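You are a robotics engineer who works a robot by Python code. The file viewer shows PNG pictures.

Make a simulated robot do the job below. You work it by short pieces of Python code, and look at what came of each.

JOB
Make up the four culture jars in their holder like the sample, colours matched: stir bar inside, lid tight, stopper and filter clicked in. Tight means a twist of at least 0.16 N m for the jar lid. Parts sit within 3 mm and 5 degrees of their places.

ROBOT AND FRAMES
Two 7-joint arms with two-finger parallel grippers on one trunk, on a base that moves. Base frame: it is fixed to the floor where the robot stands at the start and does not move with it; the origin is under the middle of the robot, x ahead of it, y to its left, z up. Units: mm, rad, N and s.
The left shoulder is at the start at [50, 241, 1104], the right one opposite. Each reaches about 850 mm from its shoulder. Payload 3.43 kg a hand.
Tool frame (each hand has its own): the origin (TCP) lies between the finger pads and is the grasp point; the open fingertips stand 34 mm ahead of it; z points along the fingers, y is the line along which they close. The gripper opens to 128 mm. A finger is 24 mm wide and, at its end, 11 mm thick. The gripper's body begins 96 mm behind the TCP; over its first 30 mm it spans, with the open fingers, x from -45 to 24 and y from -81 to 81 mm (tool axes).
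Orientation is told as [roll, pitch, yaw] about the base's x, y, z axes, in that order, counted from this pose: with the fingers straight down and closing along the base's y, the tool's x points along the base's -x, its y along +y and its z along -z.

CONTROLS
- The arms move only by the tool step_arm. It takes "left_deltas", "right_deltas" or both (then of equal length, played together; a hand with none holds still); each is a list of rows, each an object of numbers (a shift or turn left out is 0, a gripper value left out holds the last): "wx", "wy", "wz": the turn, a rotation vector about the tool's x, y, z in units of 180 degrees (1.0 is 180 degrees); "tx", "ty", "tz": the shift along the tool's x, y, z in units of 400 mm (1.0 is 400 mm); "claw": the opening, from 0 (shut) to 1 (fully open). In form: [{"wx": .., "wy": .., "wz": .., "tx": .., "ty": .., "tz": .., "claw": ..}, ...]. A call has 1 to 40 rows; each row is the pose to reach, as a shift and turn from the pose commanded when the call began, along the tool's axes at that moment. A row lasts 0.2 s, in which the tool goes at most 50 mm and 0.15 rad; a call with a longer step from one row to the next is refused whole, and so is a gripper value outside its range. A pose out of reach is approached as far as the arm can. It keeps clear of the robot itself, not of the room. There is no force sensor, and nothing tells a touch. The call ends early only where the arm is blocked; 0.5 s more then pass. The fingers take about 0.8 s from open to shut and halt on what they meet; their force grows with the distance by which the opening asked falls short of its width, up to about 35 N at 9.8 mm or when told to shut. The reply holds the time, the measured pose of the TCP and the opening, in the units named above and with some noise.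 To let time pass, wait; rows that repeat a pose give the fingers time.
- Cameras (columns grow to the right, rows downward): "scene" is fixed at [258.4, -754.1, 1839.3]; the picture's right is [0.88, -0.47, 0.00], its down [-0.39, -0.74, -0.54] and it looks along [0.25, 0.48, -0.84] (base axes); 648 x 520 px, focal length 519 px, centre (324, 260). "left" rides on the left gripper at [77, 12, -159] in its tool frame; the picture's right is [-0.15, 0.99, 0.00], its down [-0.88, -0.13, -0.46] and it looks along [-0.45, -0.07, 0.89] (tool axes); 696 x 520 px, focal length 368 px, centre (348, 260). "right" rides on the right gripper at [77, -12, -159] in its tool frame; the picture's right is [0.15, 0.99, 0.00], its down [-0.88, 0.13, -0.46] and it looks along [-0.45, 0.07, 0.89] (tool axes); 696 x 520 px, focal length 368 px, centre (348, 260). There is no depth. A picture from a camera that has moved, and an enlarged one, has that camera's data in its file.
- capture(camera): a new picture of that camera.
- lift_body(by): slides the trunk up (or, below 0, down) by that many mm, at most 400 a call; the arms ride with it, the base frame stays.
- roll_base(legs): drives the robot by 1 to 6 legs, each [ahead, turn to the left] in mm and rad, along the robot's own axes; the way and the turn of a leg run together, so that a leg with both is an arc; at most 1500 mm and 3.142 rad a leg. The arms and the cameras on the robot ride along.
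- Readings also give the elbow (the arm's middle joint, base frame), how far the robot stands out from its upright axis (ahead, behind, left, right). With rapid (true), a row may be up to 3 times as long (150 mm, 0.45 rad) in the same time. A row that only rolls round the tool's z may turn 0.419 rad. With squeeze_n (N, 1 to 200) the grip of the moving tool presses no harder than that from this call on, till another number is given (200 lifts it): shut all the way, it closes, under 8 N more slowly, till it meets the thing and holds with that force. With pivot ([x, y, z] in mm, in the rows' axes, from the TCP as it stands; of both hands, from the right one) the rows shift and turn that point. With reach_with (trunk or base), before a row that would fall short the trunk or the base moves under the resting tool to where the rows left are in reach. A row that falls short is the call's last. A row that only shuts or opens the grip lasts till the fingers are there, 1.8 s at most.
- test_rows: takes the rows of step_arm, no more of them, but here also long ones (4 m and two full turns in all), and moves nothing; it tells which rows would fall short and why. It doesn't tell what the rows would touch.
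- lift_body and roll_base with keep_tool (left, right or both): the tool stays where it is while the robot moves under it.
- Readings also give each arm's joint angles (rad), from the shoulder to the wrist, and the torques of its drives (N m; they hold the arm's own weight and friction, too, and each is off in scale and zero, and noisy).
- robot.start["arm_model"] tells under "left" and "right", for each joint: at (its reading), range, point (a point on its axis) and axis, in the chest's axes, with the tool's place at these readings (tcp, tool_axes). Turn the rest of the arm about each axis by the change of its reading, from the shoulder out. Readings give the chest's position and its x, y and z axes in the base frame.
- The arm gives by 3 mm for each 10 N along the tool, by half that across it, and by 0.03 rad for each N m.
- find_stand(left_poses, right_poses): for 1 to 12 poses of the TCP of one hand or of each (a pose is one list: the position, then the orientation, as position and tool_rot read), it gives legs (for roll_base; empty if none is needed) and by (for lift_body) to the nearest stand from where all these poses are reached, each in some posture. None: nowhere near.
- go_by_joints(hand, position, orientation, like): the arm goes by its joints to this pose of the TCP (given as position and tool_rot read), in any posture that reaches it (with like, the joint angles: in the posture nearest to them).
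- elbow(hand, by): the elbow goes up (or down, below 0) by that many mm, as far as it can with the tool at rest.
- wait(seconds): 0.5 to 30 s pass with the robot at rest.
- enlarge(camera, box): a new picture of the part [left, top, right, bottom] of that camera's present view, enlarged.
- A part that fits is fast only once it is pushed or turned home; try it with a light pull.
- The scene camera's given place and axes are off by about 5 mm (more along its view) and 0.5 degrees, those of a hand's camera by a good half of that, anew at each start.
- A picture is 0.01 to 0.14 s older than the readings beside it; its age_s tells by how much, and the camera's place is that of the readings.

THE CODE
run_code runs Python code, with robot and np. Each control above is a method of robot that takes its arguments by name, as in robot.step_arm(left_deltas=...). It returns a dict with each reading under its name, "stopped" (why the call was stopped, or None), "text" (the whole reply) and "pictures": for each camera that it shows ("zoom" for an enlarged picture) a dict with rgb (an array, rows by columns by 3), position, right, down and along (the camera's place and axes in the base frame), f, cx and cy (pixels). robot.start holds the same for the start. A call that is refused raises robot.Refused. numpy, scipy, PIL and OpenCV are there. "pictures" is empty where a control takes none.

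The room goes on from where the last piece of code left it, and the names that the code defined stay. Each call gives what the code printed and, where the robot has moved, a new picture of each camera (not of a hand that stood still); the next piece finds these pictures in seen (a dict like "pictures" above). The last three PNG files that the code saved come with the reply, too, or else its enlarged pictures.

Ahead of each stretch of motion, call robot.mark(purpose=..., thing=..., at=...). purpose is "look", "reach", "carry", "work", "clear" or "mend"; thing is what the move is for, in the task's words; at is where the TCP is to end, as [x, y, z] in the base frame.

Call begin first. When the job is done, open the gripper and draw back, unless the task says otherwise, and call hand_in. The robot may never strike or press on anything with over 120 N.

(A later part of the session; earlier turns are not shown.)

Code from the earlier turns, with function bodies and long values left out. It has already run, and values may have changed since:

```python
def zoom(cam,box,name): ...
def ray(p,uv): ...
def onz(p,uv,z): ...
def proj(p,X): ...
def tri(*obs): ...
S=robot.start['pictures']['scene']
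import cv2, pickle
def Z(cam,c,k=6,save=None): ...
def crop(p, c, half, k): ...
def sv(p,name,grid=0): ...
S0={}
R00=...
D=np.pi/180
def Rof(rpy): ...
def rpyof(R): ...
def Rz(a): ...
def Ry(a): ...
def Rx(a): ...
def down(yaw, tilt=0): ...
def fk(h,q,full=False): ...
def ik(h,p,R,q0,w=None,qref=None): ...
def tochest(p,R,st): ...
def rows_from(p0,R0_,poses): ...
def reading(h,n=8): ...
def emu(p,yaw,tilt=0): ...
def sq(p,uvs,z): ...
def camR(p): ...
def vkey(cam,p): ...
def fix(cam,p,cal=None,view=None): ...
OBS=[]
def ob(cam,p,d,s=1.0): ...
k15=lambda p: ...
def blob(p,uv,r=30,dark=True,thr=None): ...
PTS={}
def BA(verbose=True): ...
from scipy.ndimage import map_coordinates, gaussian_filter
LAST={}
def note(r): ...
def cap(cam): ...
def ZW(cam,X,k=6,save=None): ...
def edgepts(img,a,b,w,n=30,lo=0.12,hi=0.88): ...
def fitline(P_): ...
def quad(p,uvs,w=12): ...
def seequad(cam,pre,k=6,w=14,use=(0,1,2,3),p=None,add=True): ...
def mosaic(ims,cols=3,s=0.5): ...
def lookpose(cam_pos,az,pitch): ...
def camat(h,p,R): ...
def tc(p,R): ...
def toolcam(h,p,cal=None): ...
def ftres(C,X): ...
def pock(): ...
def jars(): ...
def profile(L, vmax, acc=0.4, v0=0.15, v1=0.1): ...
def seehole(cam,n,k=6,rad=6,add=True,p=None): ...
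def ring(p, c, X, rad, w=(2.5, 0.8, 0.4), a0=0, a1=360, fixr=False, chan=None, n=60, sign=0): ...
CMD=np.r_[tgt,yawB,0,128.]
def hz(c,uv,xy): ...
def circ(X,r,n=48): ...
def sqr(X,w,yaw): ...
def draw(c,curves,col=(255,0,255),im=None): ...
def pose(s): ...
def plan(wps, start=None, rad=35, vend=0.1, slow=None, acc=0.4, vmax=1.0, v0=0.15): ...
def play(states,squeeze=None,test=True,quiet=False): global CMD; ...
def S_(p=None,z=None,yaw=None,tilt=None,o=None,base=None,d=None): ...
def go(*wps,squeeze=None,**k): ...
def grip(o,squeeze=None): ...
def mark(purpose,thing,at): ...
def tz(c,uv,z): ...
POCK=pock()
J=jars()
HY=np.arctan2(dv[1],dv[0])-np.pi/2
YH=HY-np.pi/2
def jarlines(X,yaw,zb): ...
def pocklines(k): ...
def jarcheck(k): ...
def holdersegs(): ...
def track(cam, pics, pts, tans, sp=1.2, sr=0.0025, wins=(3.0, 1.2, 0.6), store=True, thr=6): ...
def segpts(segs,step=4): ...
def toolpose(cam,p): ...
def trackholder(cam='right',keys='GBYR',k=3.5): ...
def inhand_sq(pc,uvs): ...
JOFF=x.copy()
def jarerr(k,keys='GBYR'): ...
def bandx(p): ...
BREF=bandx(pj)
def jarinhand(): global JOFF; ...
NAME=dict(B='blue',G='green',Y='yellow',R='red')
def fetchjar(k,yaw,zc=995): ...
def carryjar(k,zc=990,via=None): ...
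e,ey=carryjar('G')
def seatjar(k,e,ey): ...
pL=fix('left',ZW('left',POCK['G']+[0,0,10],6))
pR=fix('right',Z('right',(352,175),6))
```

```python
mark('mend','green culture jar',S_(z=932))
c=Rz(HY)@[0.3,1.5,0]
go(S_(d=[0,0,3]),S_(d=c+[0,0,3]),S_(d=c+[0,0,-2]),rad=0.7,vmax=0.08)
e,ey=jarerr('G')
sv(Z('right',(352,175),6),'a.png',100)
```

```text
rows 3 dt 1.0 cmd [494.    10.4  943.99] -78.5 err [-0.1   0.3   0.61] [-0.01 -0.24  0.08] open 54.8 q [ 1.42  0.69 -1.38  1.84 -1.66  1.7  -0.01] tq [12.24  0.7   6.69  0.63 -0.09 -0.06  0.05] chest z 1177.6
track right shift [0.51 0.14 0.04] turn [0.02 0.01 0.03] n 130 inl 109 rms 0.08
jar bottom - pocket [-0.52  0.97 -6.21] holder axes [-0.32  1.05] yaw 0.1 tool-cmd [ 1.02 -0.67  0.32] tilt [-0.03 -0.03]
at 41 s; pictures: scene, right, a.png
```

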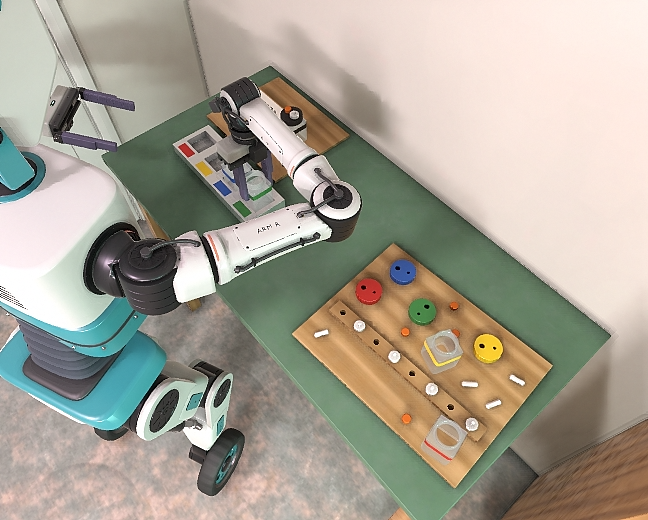

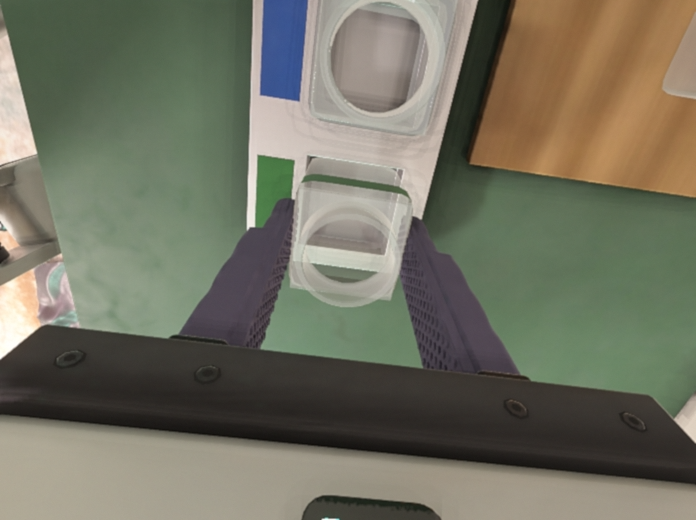

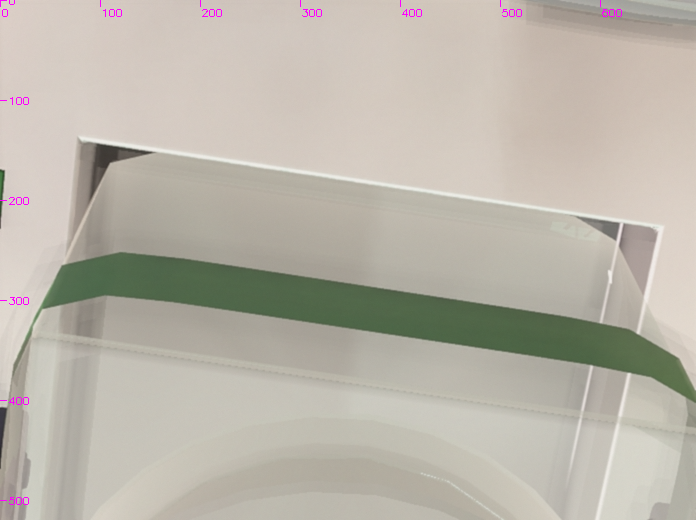

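```python
JREF=np.array([0.31,-0.11,4.9,-0.1*D])
def jarinhand(zt=None):
    global JOFF
    zt=LAST['right']['p'][2] if zt is None else zt
    p=Z('right',(350,235),3.2);b=bandx(p);d=(b-BREF);dz=zt-925.5-JREF[2]
    JOFF=JREF+[d[:,0].mean()-0.273*dz,0,dz,d[:,1].mean()];print('band',d[:,0],d[:,1]/D,b[:,2],'JOFF',JOFF[:3],JOFF[3]/D)
    return draw(toolcam('right',p),[sqr(JOFF[:3],52.3,JOFF[3])])
jarinhand(931.3)
mark('carry','green culture jar',S_(z=932))
go(S_(d=[0.2,-0.1,-12.3]),vmax=0.2)
e,ey=jarerr('G')
sv(ZW('left',POCK['G']+[0,0,30],4),'a.png')
```

```text
band [1.   0.95] [0.1  0.08] [0.97 0.97] JOFF [ 1.04 -0.11  5.8 ] -0.012661076417917536
rows 2 dt 0.7 cmd [494.2   10.3  931.69] -78.5 err [1.4  0.6  1.01] [-0.12  0.03  0.08] open 54.8 q [ 1.4   0.69 -1.39  1.83 -1.68  1.68 -0.02] tq [11.81 -0.14  6.34  0.77 -0.3  -0.23  0.08] chest z 1177.7
track right shift [-0.2  -0.05 -0.1 ] turn [ 0.01  0.01 -0.05] n 108 inl 88 rms 0.08
jar bottom - pocket [  0.68   0.16 -20.53] holder axes [0.69 0.02] yaw 0.01 tool-cmd [ 2.03 -0.65  0.23] tilt [-0.16 -0.02]
at 42 s; pictures: scene, right, a.png
```

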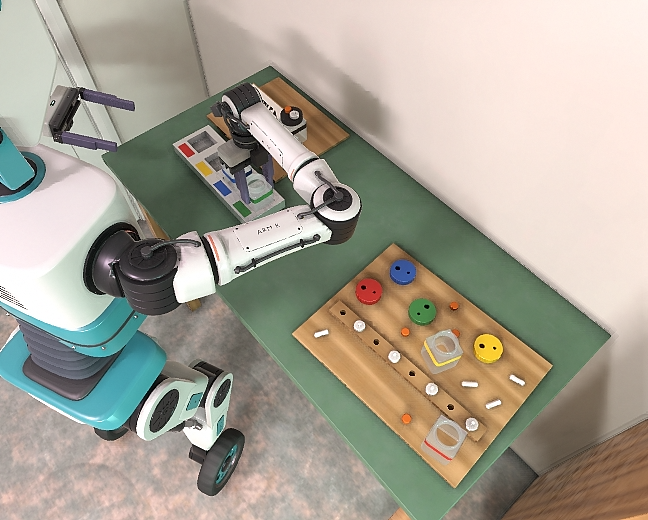

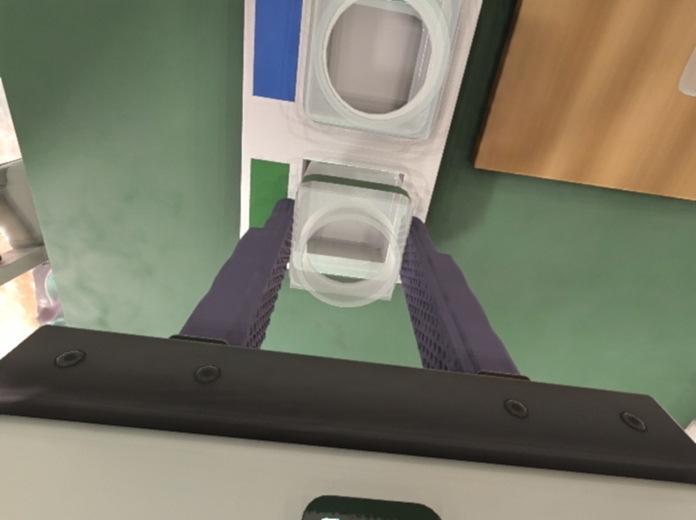

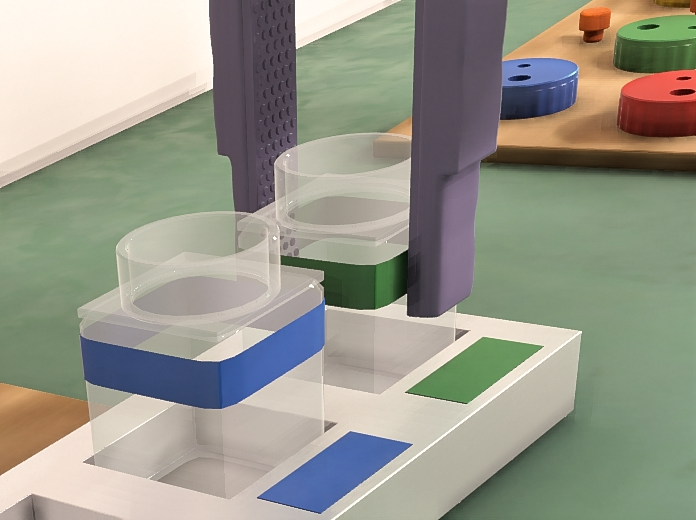

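```python
last='G'
fetchjar('Y',(J['Y'][2]-90)*D)
```

```text
rows 1 dt 0.8 cmd [494.2   10.3  931.69] -78.5 err [1.6  0.4  0.51] [-0.12  0.03  0.08] open 78.5 q [ 1.4   0.69 -1.39  1.83 -1.68  1.68 -0.01] tq [12.41 -0.33  6.77  0.61 -0.04  0.05  0.06] chest z 1177.6
rows 19 dt 4.3 cmd [ 648.71 -519.94  930.  ] -96.4 err [-0.71  0.34  0.9 ] [ 0.13  0.1  -0.11] open 78.5 q [ 1.32  1.85 -1.45  1.45 -1.49  1.47 -1.22] tq [ 2.04  3.07  6.71 -1.09 -0.04 -0.05 -0.01] chest z 1177.3
rows 1 dt 1.9 cmd [ 648.71 -519.94  930.  ] -96.4 err [-0.21  0.34  0.7 ] [ 0.13  0.1  -0.11] open 55.2 q [ 1.32  1.84 -1.45  1.44 -1.49  1.47 -1.22] tq [ 2.18  3.74  6.61 -0.53  0.03 -0.05  0.  ] chest z 1177.3
band [-0.54 -0.56] [0.08 0.03] [0.93 0.93] JOFF [-0.32 -0.11  5.2 ] -0.047486834943877405
at 49 s; pictures: scene, right, a.png
```

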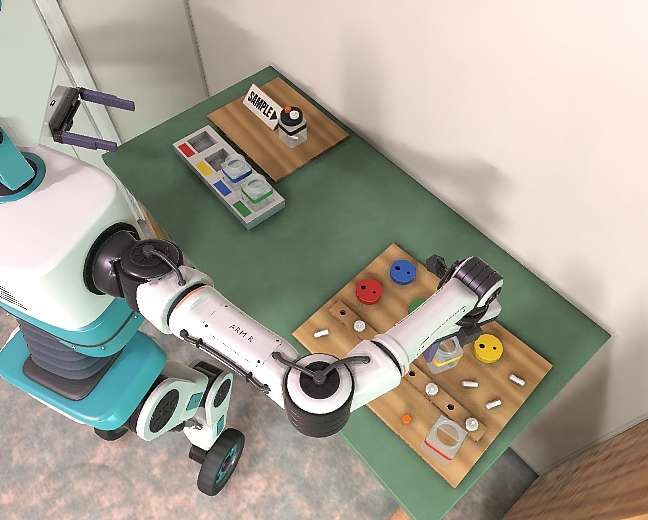

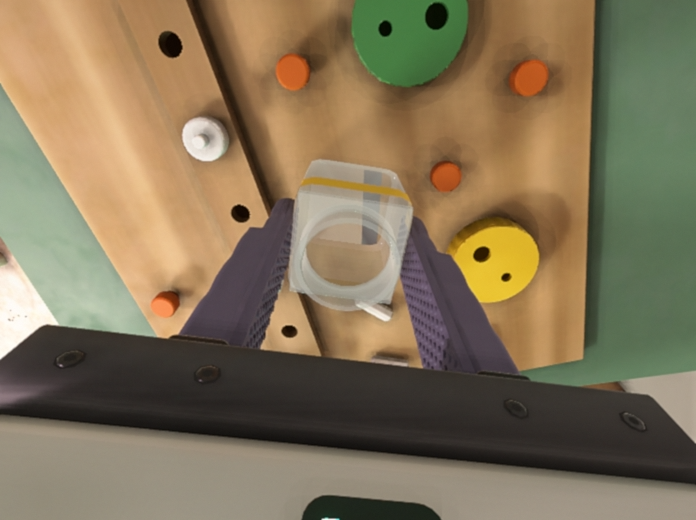

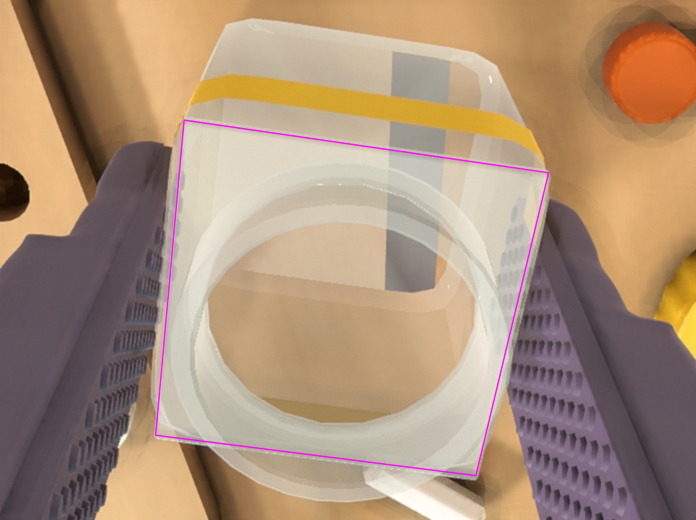

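```python
ims=[seehole('right',n,rad=rr) for n,rr in [('h2',6.1),('h3',6.1),('h4',6.1),('LGb',5.8),('LGs',3.5),('LYb',5.8),('LYs',3.5)]]
def carryjar(k,via):
    R=down(YH+JOFF[3]);off=R@np.array([JOFF[0],JOFF[1],JOFF[2]+67])
    t=S_(POCK[k]-off+[-1.2,0.5,3.5],yaw=YH+JOFF[3]);mark('carry',NAME[k]+' culture jar',S_(z=932,base=t))
    w=[S_(z=990)]+[S_(v,base=t) for v in via]+[S_(z=1036,base=t),t]
    go(*w,rad=[30]+[120]*len(via)+[14],slow=(12,7))
    return jarerr(k)
e,ey=carryjar('Y',[(510,-130,1036)])
sv(ZW('left',POCK['Y']+[0,0,30],4),'a.png')
```

```text
right h2 [ -1.2 -13.1] r 6.11 q 1.0
right h3 [ -1.1 -11.8] r 6.1 q 1.0
right h4 [-0.5 -9.5] r 6.09 q 1.0
right LGb [ -6.6 -10.5] r 5.52 q 0.88
right LGs [ -4.3 -11.5] r 3.38 q 1.0
right LYb [ -2.4 -11.4] r 5.8 q 0.95
right LYs [ -1.6 -11.3] r 3.51 q 0.97
rows 24 dt 5.2 cmd [461.02 172.14 955.33] -78.5 err [ 0.08  0.46 -1.43] [-0.07  0.04  0.12] open 55.2 q [ 1.57  0.16 -1.53  1.25 -1.59  1.61 -0.04] tq [15.06  0.25  6.58  0.19 -0.07 -0.06  0.05] chest z 1176.8
track right shift [ 0.16 -0.49 -0.6 ] turn [ 0.02 -0.02  0.12] n 236 inl 172 rms 0.10
jar bottom - pocket [-0.17  0.35  1.61] holder axes [-0.09  0.38] yaw 0.2 tool-cmd [ 1.02 -0.14 -1.89] tilt [ 0.01 -0.01]
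at 54 s; pictures: scene, right, a.png
```

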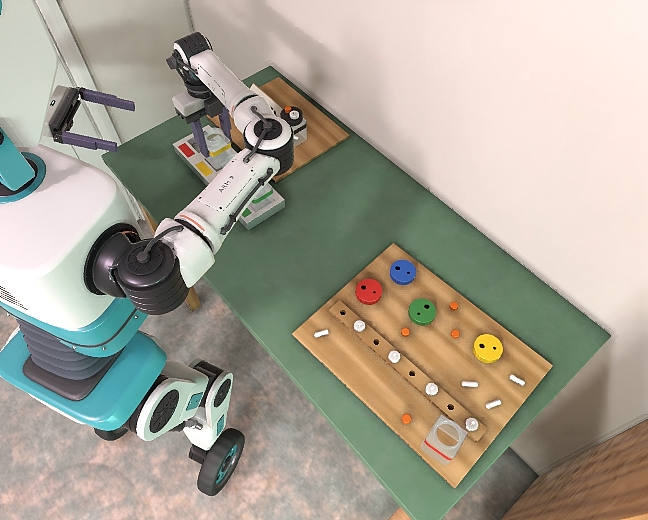

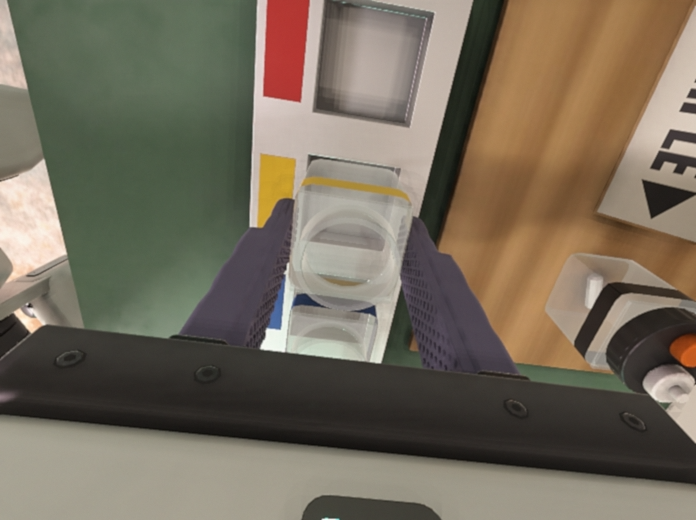

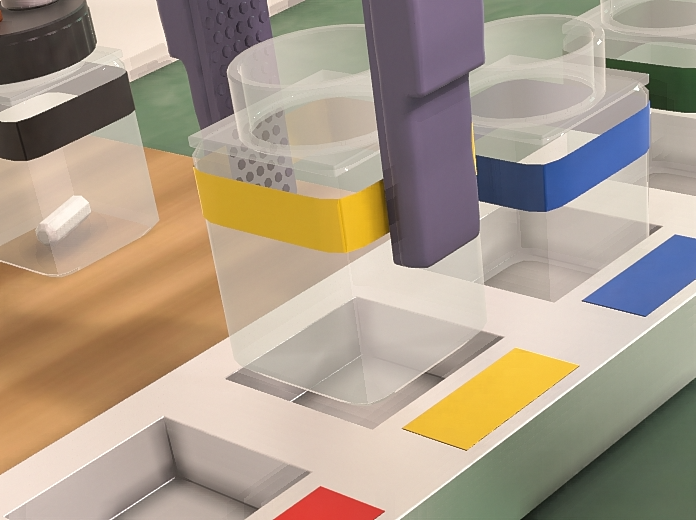

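```python
OBS[:]=OBS[:-4]+OBS[-2:]
def seatjar(k,e,ey):
    z0=e[2];c=np.array([-e[0],-e[1],0])*0.8
    go(S_(d=c+[0,0,-(z0+2)],yaw=CMD[3]-ey),S_(d=c+[0,0,-(z0+9.5)],yaw=CMD[3]-ey),rad=1,vmax=0.13)
    e,ey=jarerr(k)
    assert e[2]<-7,'jar not entering'
    go(S_(d=[-e[0]*0.7,-e[1]*0.7,-20.6-e[2]]),vmax=0.2)
    e,ey=jarerr(k)
    sv(ZW('left',POCK[k]+[0,0,30],4),'a.png')
seatjar('Y',e,ey)
```

```text
rows 2 dt 0.7 cmd [461.16 171.86 944.22] -78.7 err [-0.56 -0.96  3.18] [-0.14 -0.2  -0.2 ] open 55.2 q [ 1.56  0.16 -1.53  1.25 -1.59  1.6  -0.04] tq [13.64 -0.71  5.17  0.11  0.08 -0.2   0.  ] chest z 1177.0
track right shift [1.35 0.28 0.03] turn [ 0.1  -0.01  0.03] n 234 inl 191 rms 0.11
jar bottom - pocket [ 0.42 -0.97 -5.4 ] holder axes [ 0.22 -1.03] yaw -0.35 tool-cmd [ 1.46 -1.04  2.21] tilt [ 0.   -0.12]
Traceback (most recent call last):
  File "code40", line 11, in <module>
    seatjar('Y',e,ey)
    ~~~~~~~^^^^^^^^^^
  File "code40", line 7, in seatjar
    assert e[2]<-7,'jar not entering'
           ^^^^^^^
AssertionError: jar not entering
at 54 s; pictures: scene, right, 264_zoom.png, 265_zoom.png, 266_zoom.png
```

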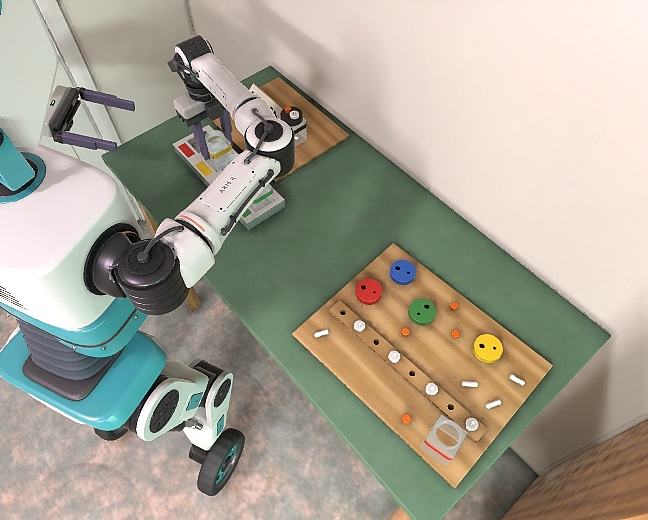

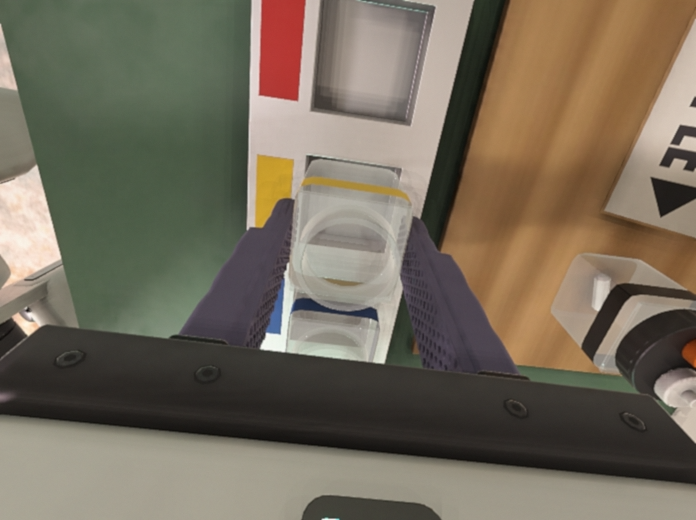

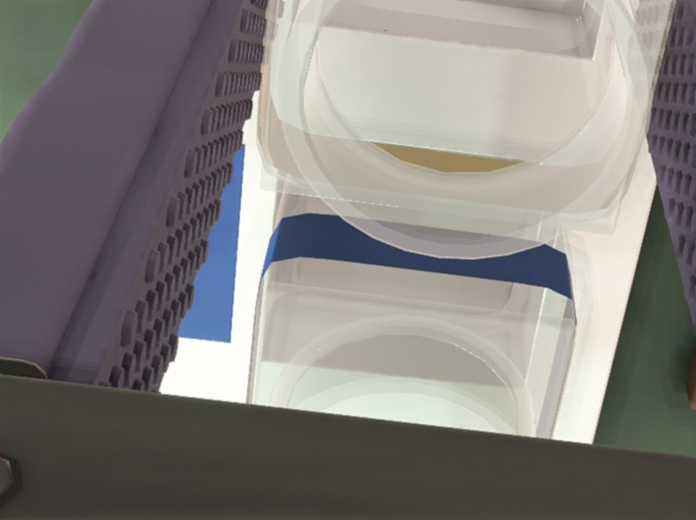

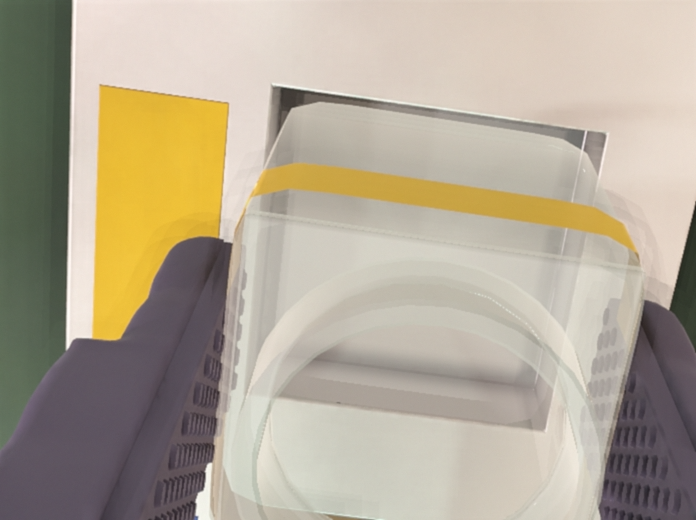

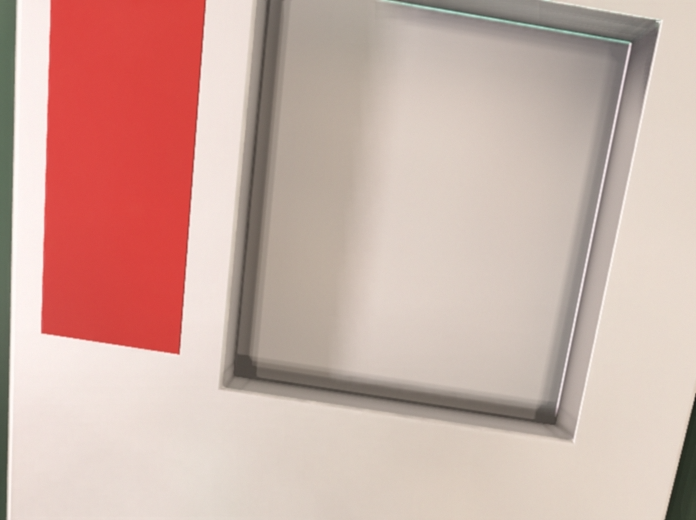

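```python
mark('mend','yellow culture jar',S_(z=932))
c=Rz(HY)@[0,1.5,0];yw=CMD[3]+0.2*D
go(S_(d=[0,0,4],yaw=yw),S_(d=c+[0,0,4],yaw=yw),S_(d=c+[0,0,-0.5],yaw=yw),rad=0.7,vmax=0.07)
e,ey=jarerr('Y')
assert e[2]<-7
mark('carry','yellow culture jar',S_(z=932))
go(S_(d=[0,0,-20.6-e[2]]),vmax=0.2)
e,ey=jarerr('Y')
sv(ZW('left',POCK['Y']+[0,0,30],4),'a.png')
```

```text
rows 3 dt 0.9 cmd [460.86 173.33 943.72] -78.5 err [ 0.04 -0.93  1.08] [-0.27 -0.11  0.06] open 55.2 q [ 1.55  0.15 -1.54  1.24 -1.6   1.6  -0.05] tq [15.3  -0.91  6.54 -0.04 -0.07 -0.3   0.01] chest z 1176.8
track right shift [-0.93  0.59 -0.25] turn [ 0.06  0.01 -0.03] n 219 inl 178 rms 0.10
jar bottom - pocket [ 0.15  0.74 -8.57] holder axes [0.29 0.69] yaw 0.16 tool-cmd [ 1.57 -0.71 -0.46] tilt [-0.08 -0.18]
rows 2 dt 0.7 cmd [460.86 173.33 931.69] -78.5 err [ 0.64 -1.63  0.41] [-0.39 -0.08  0.18] open 55.2 q [ 1.54  0.15 -1.55  1.24 -1.61  1.58 -0.05] tq [15.36 -1.22  7.06  0.7   0.03 -0.84  0.05] chest z 1176.8
track right shift [-0.34 -0.47 -0.93] turn [ 0.07  0.02 -0.01] n 193 inl 155 rms 0.10
jar bottom - pocket [  0.01   0.57 -20.87] holder axes [0.12 0.56] yaw 0.14 tool-cmd [ 1.4  -0.64 -0.74] tilt [-0.1  -0.37]
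at 56 s; pictures: scene, right, a.png
```

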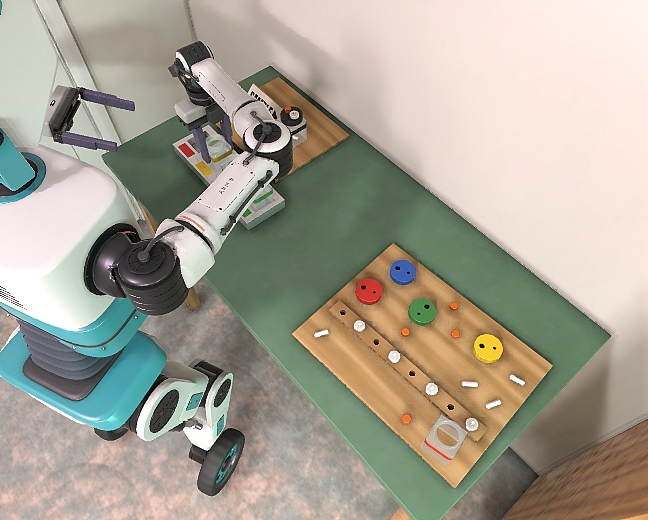

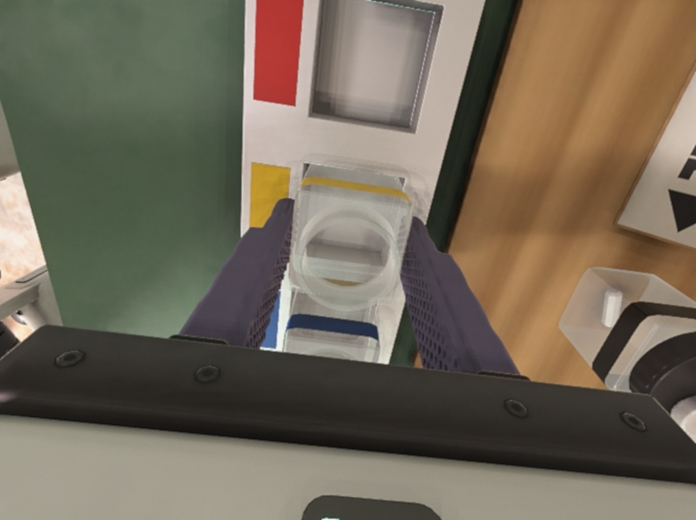

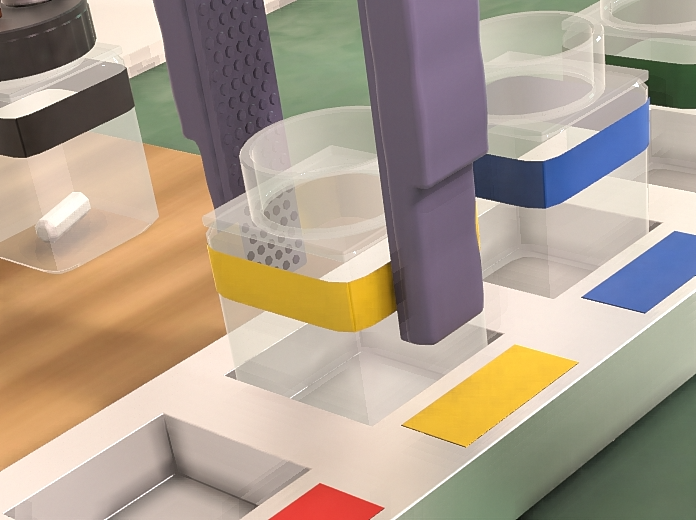

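```python
last='Y'
fetchjar('R',(J['R'][2]-90)*D)
ims=[seehole('right',n,rad=rr) for n,rr in [('h3',6.1),('h4',6.1)]]
```

```text
rows 1 dt 1.0 cmd [460.86 173.33 931.69] -78.5 err [0.04 0.47 0.71] [-0.18  0.02  0.12] open 78.4 q [ 1.53  0.15 -1.55  1.24 -1.61  1.58 -0.05] tq [14.76  0.11  6.36  0.41 -0.03 -0.07  0.04] chest z 1176.8
rows 25 dt 5.4 cmd [ 554.08 -660.39  930.  ] -64.5 err [ 1.32 -2.41  0.4 ] [-0.02  0.05  0.03] open 78.4 q [ 1.57  2.14 -1.61  1.35 -1.56  1.53 -2.17] tq [-2.45 -0.5   6.46 -0.19 -0.03 -0.04  0.04] chest z 1178.9
rows 1 dt 1.9 cmd [ 554.08 -660.39  930.  ] -64.5 err [ 1.52 -2.41  0.5 ] [-0.13  0.    0.03] open 55.3 q [ 1.57  2.14 -1.61  1.35 -1.56  1.53 -2.17] tq [-2.61  0.04  6.34 -0.16  0.01 -0.01 -0.01] chest z 1178.9
band [1.03 1.04] [ 0.05 -0.03] [0.97 1.  ] JOFF [ 1.32 -0.11  5.  ] -0.08932151966274007
right h3 [  3.  -17.2] r 6.11 q 1.0
right h4 [  2.3 -12.4] r 6.11 q 1.0
at 64 s; pictures: scene, right, a.png
```

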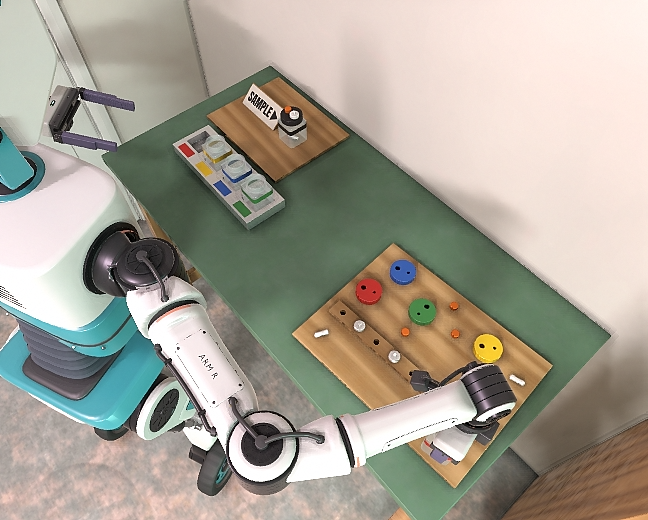

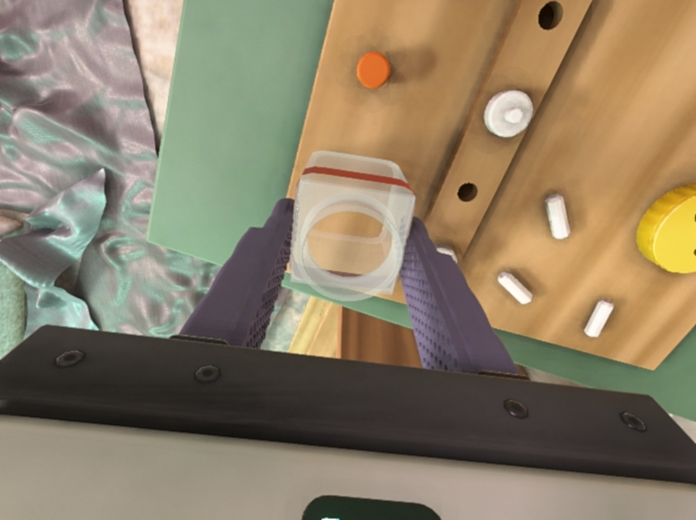

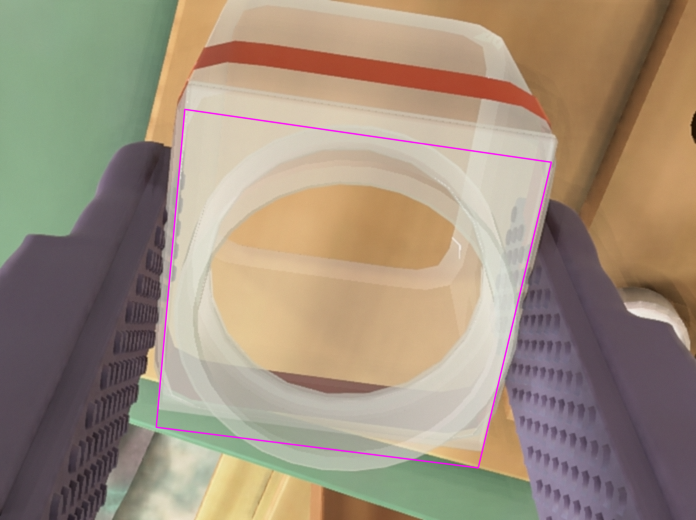

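```python
def bandx(p,x0=0):
    ct=toolcam('right',p);img=gaussian_filter(p['rgb'].astype(float),(1,1,0));out=[]
    for z in (11.5,24.5):
        a,b=proj(ct,[[28.6+x0,-20,z],[28.6+x0,20,z]]);E=edgepts(img,a,b,9,30,0,1);l,q=fitline(E)
        X=np.array([onz(ct,u,z) for u in E if abs(l@np.r_[u,1])<0.8]);c=np.polyfit(X[:,1],X[:,0],1);out.append((c[1],-c[0],q))
    return np.array(out)
p=Z('right',(350,235),3.2);b=bandx(p,4.5);d=b-BREF;dz=0.1
JOFF=JREF+[d[:,0].mean()-0.273*dz,0,dz,d[:,1].mean()];print(d,JOFF)
sv(draw(toolcam('right',p),[sqr(JOFF[:3],52.3,JOFF[3])]),'a.png')
# bars and stopper in this view, for later
Rb=dict(b2=ZW('right',PTS['b2']),b3=ZW('right',PTS['b3']),b4=ZW('right',PTS['b4']),st4=ZW('right',PTS['st4']),f3=ZW('right',PTS['f3']))
sv(mosaic([Rb[k] for k in ('b2','b3','b4','st4')],2,1),'b.png',100)
```

```text
[[4.67 0.   0.03]
 [4.64 0.   0.  ]] [ 4.94 -0.11  5.   -0.  ]
at 64 s; pictures: a.png, b.png
```

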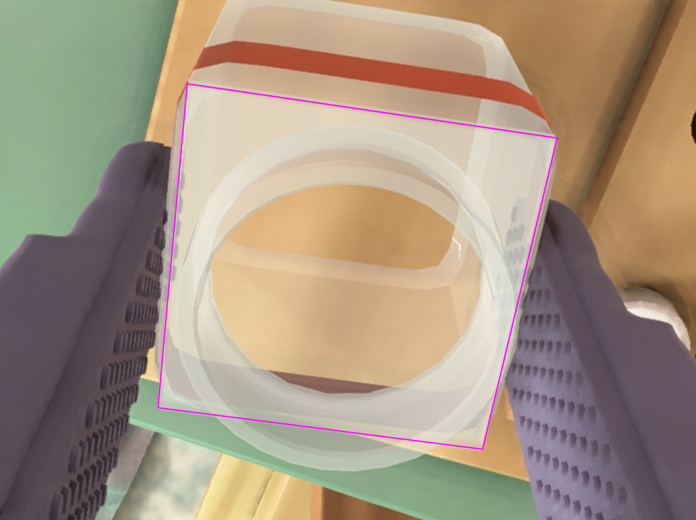

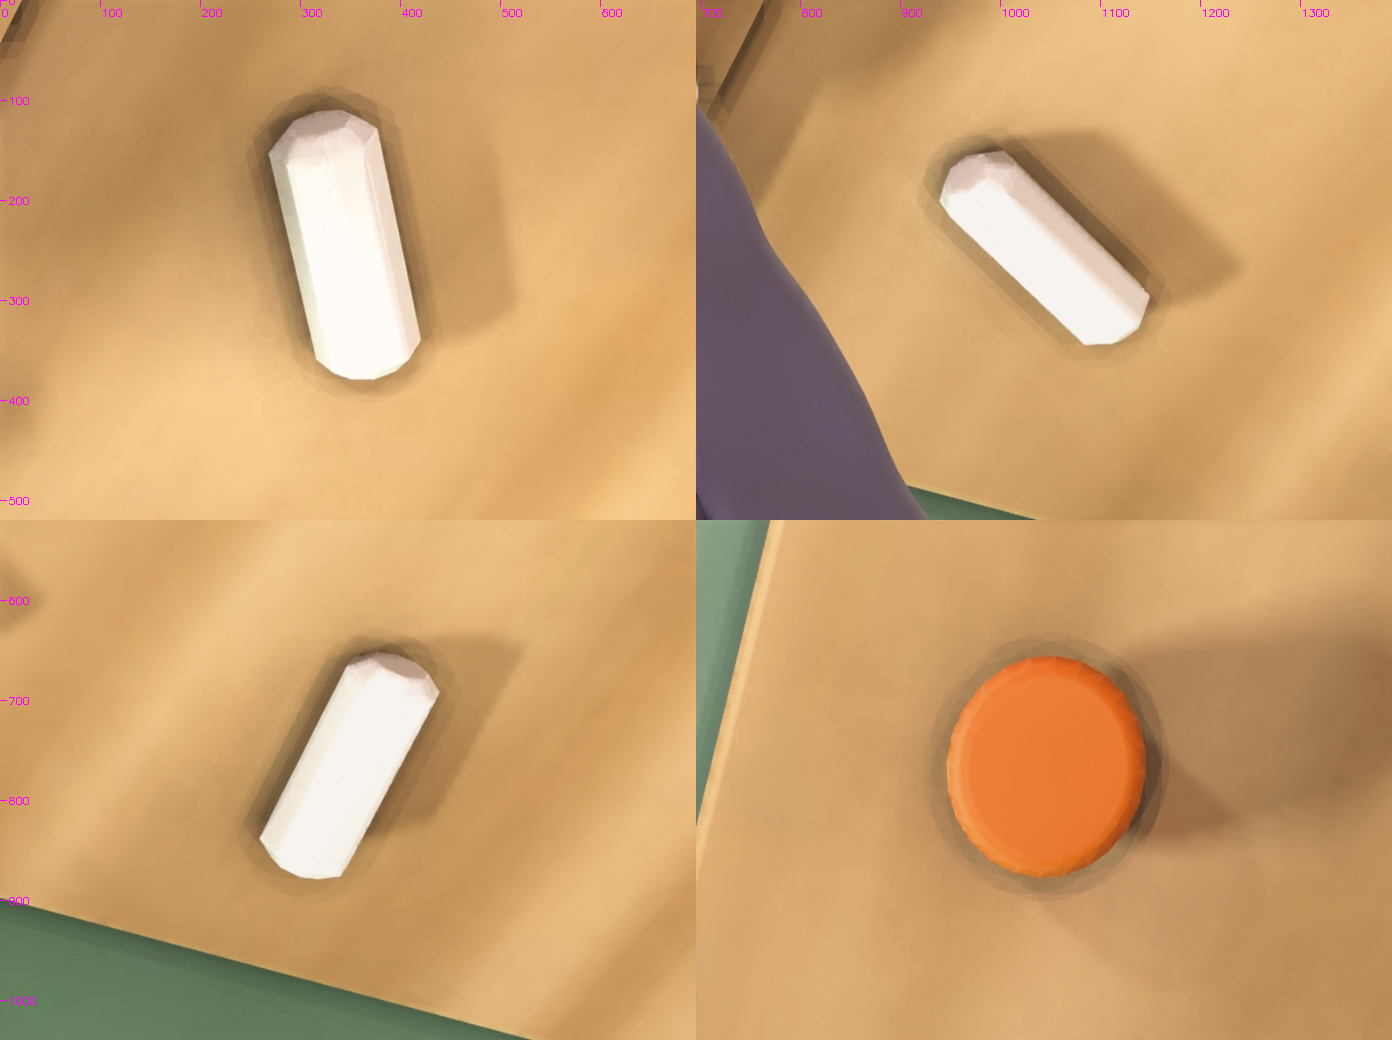

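```python
ob('right',Rb['b2'],dict(b2=(345,245)),2);ob('right',Rb['b3'],dict(b3=(348,248)),2);ob('right',Rb['b4'],dict(b4=(350,246)),2);ob('right',Rb['st4'],dict(st4=(350,246)),1.5)
def carryjar(k,via):
    R=down(YH+JOFF[3]);off=R@np.array([JOFF[0],JOFF[1],JOFF[2]+67])
    t=S_(POCK[k]-off+[-1.3,0.5,1.0],yaw=YH+JOFF[3]);mark('carry',NAME[k]+' culture jar',S_(z=932,base=t))
    w=[S_(z=990)]+[S_(v,base=t) for v in via]+[S_(z=1036,base=t),t]
    go(*w,rad=[30]+[120]*len(via)+[14],slow=(14,5))
    return jarerr(k)
e,ey=carryjar('R',[(510,-130,1036)])
sv(ZW('left',POCK['R']+[0,0,30],4),'a.png')
```

```text
rows 29 dt 6.3 cmd [445.54 247.45 952.62] -78.5 err [0.26 0.55 1.08] [ 0.08 -0.1  -0.06] open 55.3 q [ 1.56 -0.16 -1.51  0.78 -1.63  1.61 -0.2 ] tq [15.25  0.2   4.69  0.58  0.01 -0.1   0.04] chest z 1180.0
track right shift [-0.17  0.72 -0.47] turn [ 0.    0.01 -0.02] n 153 inl 117 rms 0.09
jar bottom - pocket [0.02 1.   1.75] holder axes [0.22 0.97] yaw 0.09 tool-cmd [1.31 0.42 0.75] tilt [0.03 0.06]
at 71 s; pictures: scene, right, a.png
```

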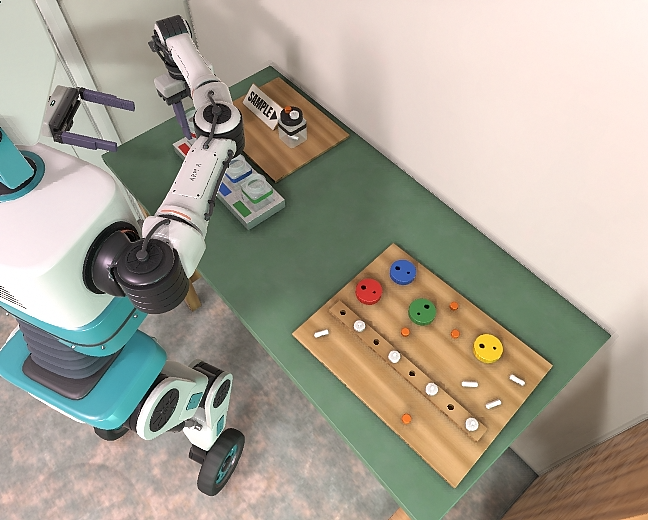

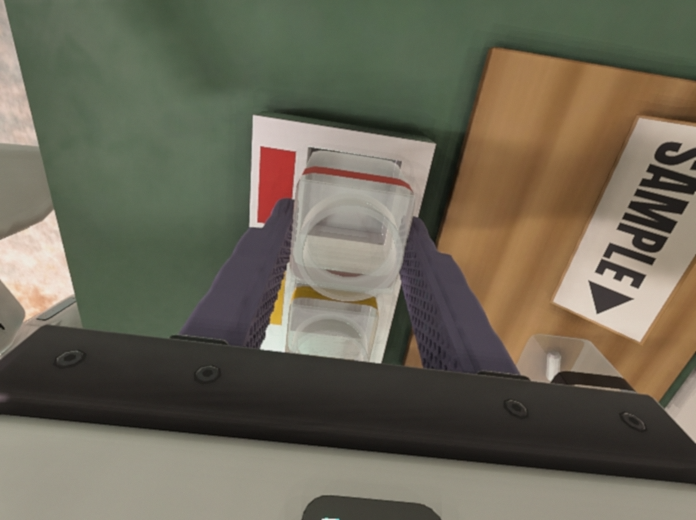

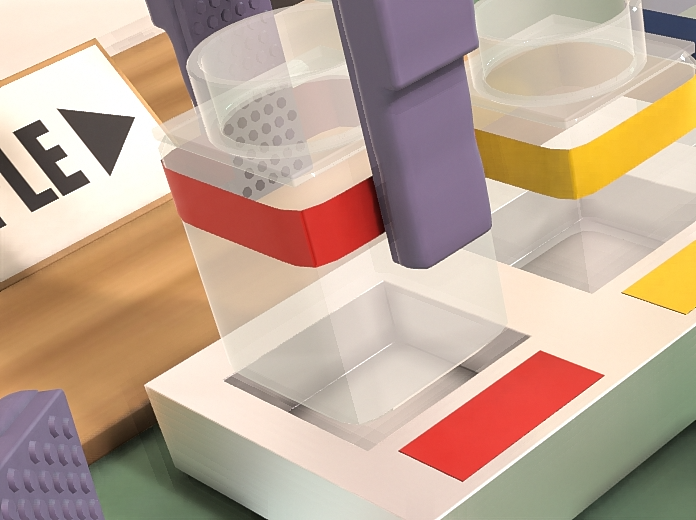

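```python
go(S_(d=Rz(HY)@[-0.15,-0.8,-4.7]),vmax=0.06)
e,ey=jarerr('R')
eh=Rz(-HY)@e;c=Rz(HY)@[-0.7*eh[0],-0.7*(eh[1]+0.15),0]
go(S_(d=c+[0,0,-0.5]),S_(d=c+[0,0,-8.5-e[2]]),rad=0.3,vmax=0.055)
e,ey=jarerr('R')
assert e[2]<-6.8,'not entering'
go(S_(d=[-e[0]*0.5,-e[1]*0.5,-20.6-e[2]]),vmax=0.2)
e,ey=jarerr('R')
sv(ZW('left',POCK['R']+[0,0,30],4),'a.png')
```

```text
rows 2 dt 0.7 cmd [445.55 246.64 947.92] -78.5 err [0.55 0.86 1.18] [ 0.15 -0.15 -0.06] open 55.3 q [ 1.55 -0.15 -1.51  0.79 -1.63  1.6  -0.2 ] tq [15.08 -0.27  4.66  0.1  -0.01 -0.09 -0.03] chest z 1179.9
track right shift [ 0.88 -0.25 -0.6 ] turn [-0.08 -0.04 -0.01] n 141 inl 110 rms 0.09
jar bottom - pocket [-0.27  0.3  -3.63] holder axes [-0.2   0.35] yaw 0.07 tool-cmd [1.09 0.56 0.06] tilt [-0.04  0.06]
rows 2 dt 0.7 cmd [445.76 246.32 943.05] -78.5 err [1.34 0.18 0.95] [ 0.08 -0.1   0.06] open 55.3 q [ 1.54 -0.15 -1.52  0.78 -1.63  1.59 -0.2 ] tq [15.48  0.42  4.77  0.13 -0.08 -0.03 -0.01] chest z 1179.9
track right shift [-0.29  1.03 -0.86] turn [-0.05 -0.02 -0.01] n 139 inl 103 rms 0.08
jar bottom - pocket [ 0.92 -0.36 -9.91] holder axes [ 0.83 -0.53] yaw 0.1 tool-cmd [ 1.93  0.3  -1.34] tilt [ 0.06 -0.03]
rows 2 dt 0.7 cmd [445.3  246.5  932.36] -78.5 err [ 1.5  -0.3   0.34] [ 0.08 -0.1  -0.06] open 55.3 q [ 1.52 -0.15 -1.52  0.79 -1.64  1.58 -0.2 ] tq [15.83  0.05  4.63  0.54 -0.09  0.    0.06] chest z 1179.9
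track right shift [-0.5   1.42 -0.19] turn [-0.02  0.   -0.01] n 138 inl 109 rms 0.09
jar bottom - pocket [  0.43  -0.85 -20.29] holder axes [ 0.25 -0.92] yaw 0.08 tool-cmd [ 2.03 -0.44 -1.04] tilt [-0.03  0.04]
at 73 s; pictures: scene, right, a.png
```

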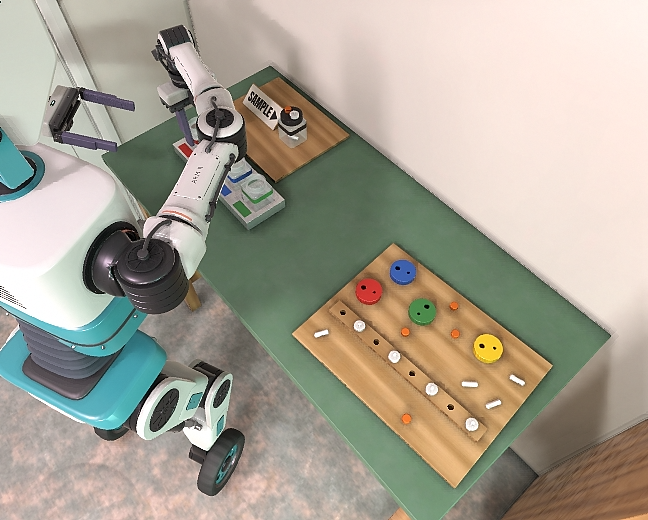

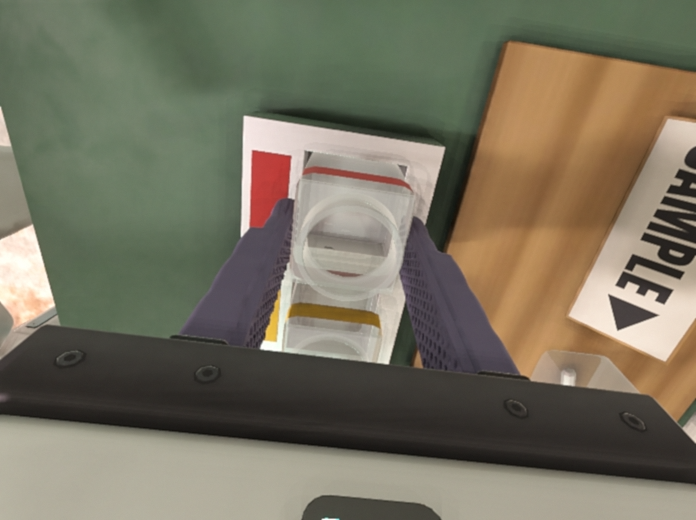

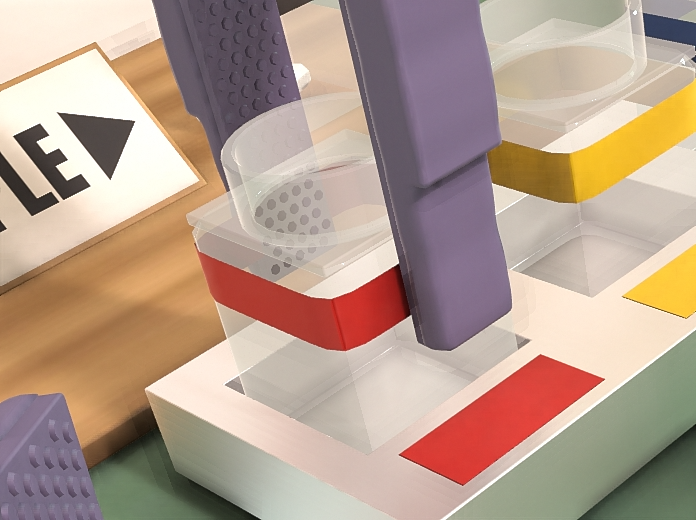

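```python
POCK0={k:v.copy() for k,v in POCK.items()}
s=BA();POCK=pock();print({k:POCK[k]-POCK0[k] for k in POCK})
for n in ['b1','b2','b3','b4','st1','st2','st3','st4','f1','f2','f3','f4','h4']: print(n,PTS[n])
def barfit(cam,p,n):
    c=fix(cam,p);im=p['rgb'].astype(float);u=proj(c,PTS[n]).astype(int)
    m=((im[...,2]/np.maximum(im[...,0],1))>0.8)&(im.mean(2)>120)
    k,lab=cv2.connectedComponents(m.astype(np.uint8));v,uu=np.nonzero(lab==lab[u[1],u[0]])
    X=np.array([onz(c,(a+.5,b+.5),PTS[n][2]) for a,b in zip(uu[::7],v[::7])])[:,:2]
    (cx,cy),(w,h),a=cv2.minAreaRect(X.astype(np.float32))
    if w<h: w,h,a=h,w,a+90
    return np.array([cx,cy,w,h,(a+90)%180-90])
BAR={}
for n in ('b2','b3','b4'): BAR[n]=barfit('right',Rb[n],n);print(n,BAR[n],barfit('scene',S0['g'],n))
BAR['b1']=barfit('right',R00['bar'],'b1');print(BAR['b1'],barfit('scene',S0['nl'],'b1'))
for n,yaw,tilt in [('b1',BAR['b1'][4],0),('b2',BAR['b2'][4],0),('b3',BAR['b3'][4],0),('b3',BAR['b3'][4],8),('b4',BAR['b4'][4],15)]:
    q,e=ik('right',*tc(np.r_[BAR[n][:2],894.5],down(yaw*D,tilt*D)),[1.57,1.5,-1.5,1.2,-1.5,1.6,-2],w=[1,.01,.01,.01,.01,.01,.01]);print(n,round(yaw),tilt,q,round(e,1))
```

```text
scene [ 4.31 -1.06 -6.61] [-0.09  0.13  0.37] sd [1.28 1.55 1.01] [0.08 0.06 0.04]
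left [ 0.37 -1.22  2.93] [-0.04  0.34 -0.06] sd [0.25 0.34 0.69] [0.06 0.05 0.05]
right [ 0.3  -0.49  3.93] [ 0.15 -0.02 -0.16] sd [0.23 0.32 0.61] [0.06 0.05 0.04]
planes {'H': 879.6, 'rack': 868.4, 'ftop': 884.0, 'sh': 925.5, 'lid': 874.4, 'st': 874.3, 'bar': 863.1} cost 54.1 638
{'G': array([-0.07,  0.05, -0.08]), 'B': array([-0.06,  0.01, -0.08]), 'Y': array([-0.05, -0.02, -0.08]), 'R': array([-0.04, -0.05, -0.07])}
b1 [ 466.46 -361.88  863.09]
b2 [ 670.26 -593.45  863.04]
b3 [ 686.29 -646.52  863.06]
b4 [ 756.78 -630.65  863.07]
st1 [ 617.34 -443.63  874.37]
st2 [ 740.09 -441.92  874.32]
st3 [ 705.43 -495.19  874.34]
st4 [ 523.   -592.16  874.35]
f1 [ 540.99 -388.27  883.96]
f2 [ 568.29 -478.5   884.05]
f3 [ 594.82 -568.43  883.97]
f4 [ 622.5  -657.58  883.99]
h4 [ 609.21 -613.5   868.35]
b2 [ 671.43 -594.23   31.08   10.62  -31.4 ] [ 670.32 -593.54   31.15   10.53  -31.01]
b3 [ 686.61 -646.92   34.07    9.18   -8.59] [ 686.64 -646.51   31.37    9.78   -7.72]
b4 [ 757.12 -631.51   32.41   12.7   -62.68] [ 756.63 -630.7    29.81   11.15  -62.73]
[ 466.82 -361.93   33.26    9.49  -10.46] [ 466.77 -362.04   30.45   10.91  -10.99]
b1 -10 0 [ 1.57  2.09 -1.78  2.4  -1.73  1.43 -2.  ] 0.0
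b2 -31 0 [ 1.57  1.76 -1.75  1.07 -1.48  1.41 -2.65] 0.0
b3 -9 0 [ 1.61  1.78 -1.78  1.07 -1.57  1.38 -2.98] 43.8
b3 -9 8 [ 1.57  1.86 -1.75  1.16 -1.57  1.24 -2.98] 30.4
b4 -63 15 [ 1.57  1.5  -1.86  0.72 -1.57  1.23 -2.15] 0.0
at 73 s; pictures: none, as the robot has not moved
```

```python
dv=POCK['R']-POCK['G'];HY=np.arctan2(dv[1],dv[0])-np.pi/2;YH=HY-np.pi/2
mark('clear','red culture jar',S_(z=995));grip(74)
g=S_([466.7,-362.0],896,yaw=-11*D,o=30);mark('reach','stir bar',g)
go(S_(z=1000),S_([490,-60],1000,yaw=-45*D,o=45),S_(z=945,base=g),g,rad=[22,100,30],slow=(14,6))
p=ZW('right',PTS['b1'],4);b=barfit('right',p,'b1');print(b)
sv(p,'a.png');sv(ZW('left',PTS['b1'],6),'b.png')
```

```text
rows 1 dt 0.8 cmd [445.3  246.5  932.36] -78.5 err [ 1.7  -0.4   0.34] [ 0.08 -0.1  -0.06] open 74.0 q [ 1.52 -0.15 -1.52  0.79 -1.64  1.58 -0.2 ] tq [15.63 -0.88  4.79  0.29 -0.01  0.03  0.01] chest z 1180.0
rows 21 dt 4.8 cmd [ 466.7 -362.   896. ] -11.0 err [ 0.3 -1.5 -0.4] [-0.01 -0.06  0.23] open 30.8 q [ 1.41  2.08 -1.67  2.4  -1.69  1.35 -1.99] tq [-0.49  1.98  5.    0.84 -0.02 -0.01  0.  ] chest z 1179.2
[ 467.11 -362.03   32.03    9.39  -12.02]
at 78 s; pictures: scene, right, a.png, b.png
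```

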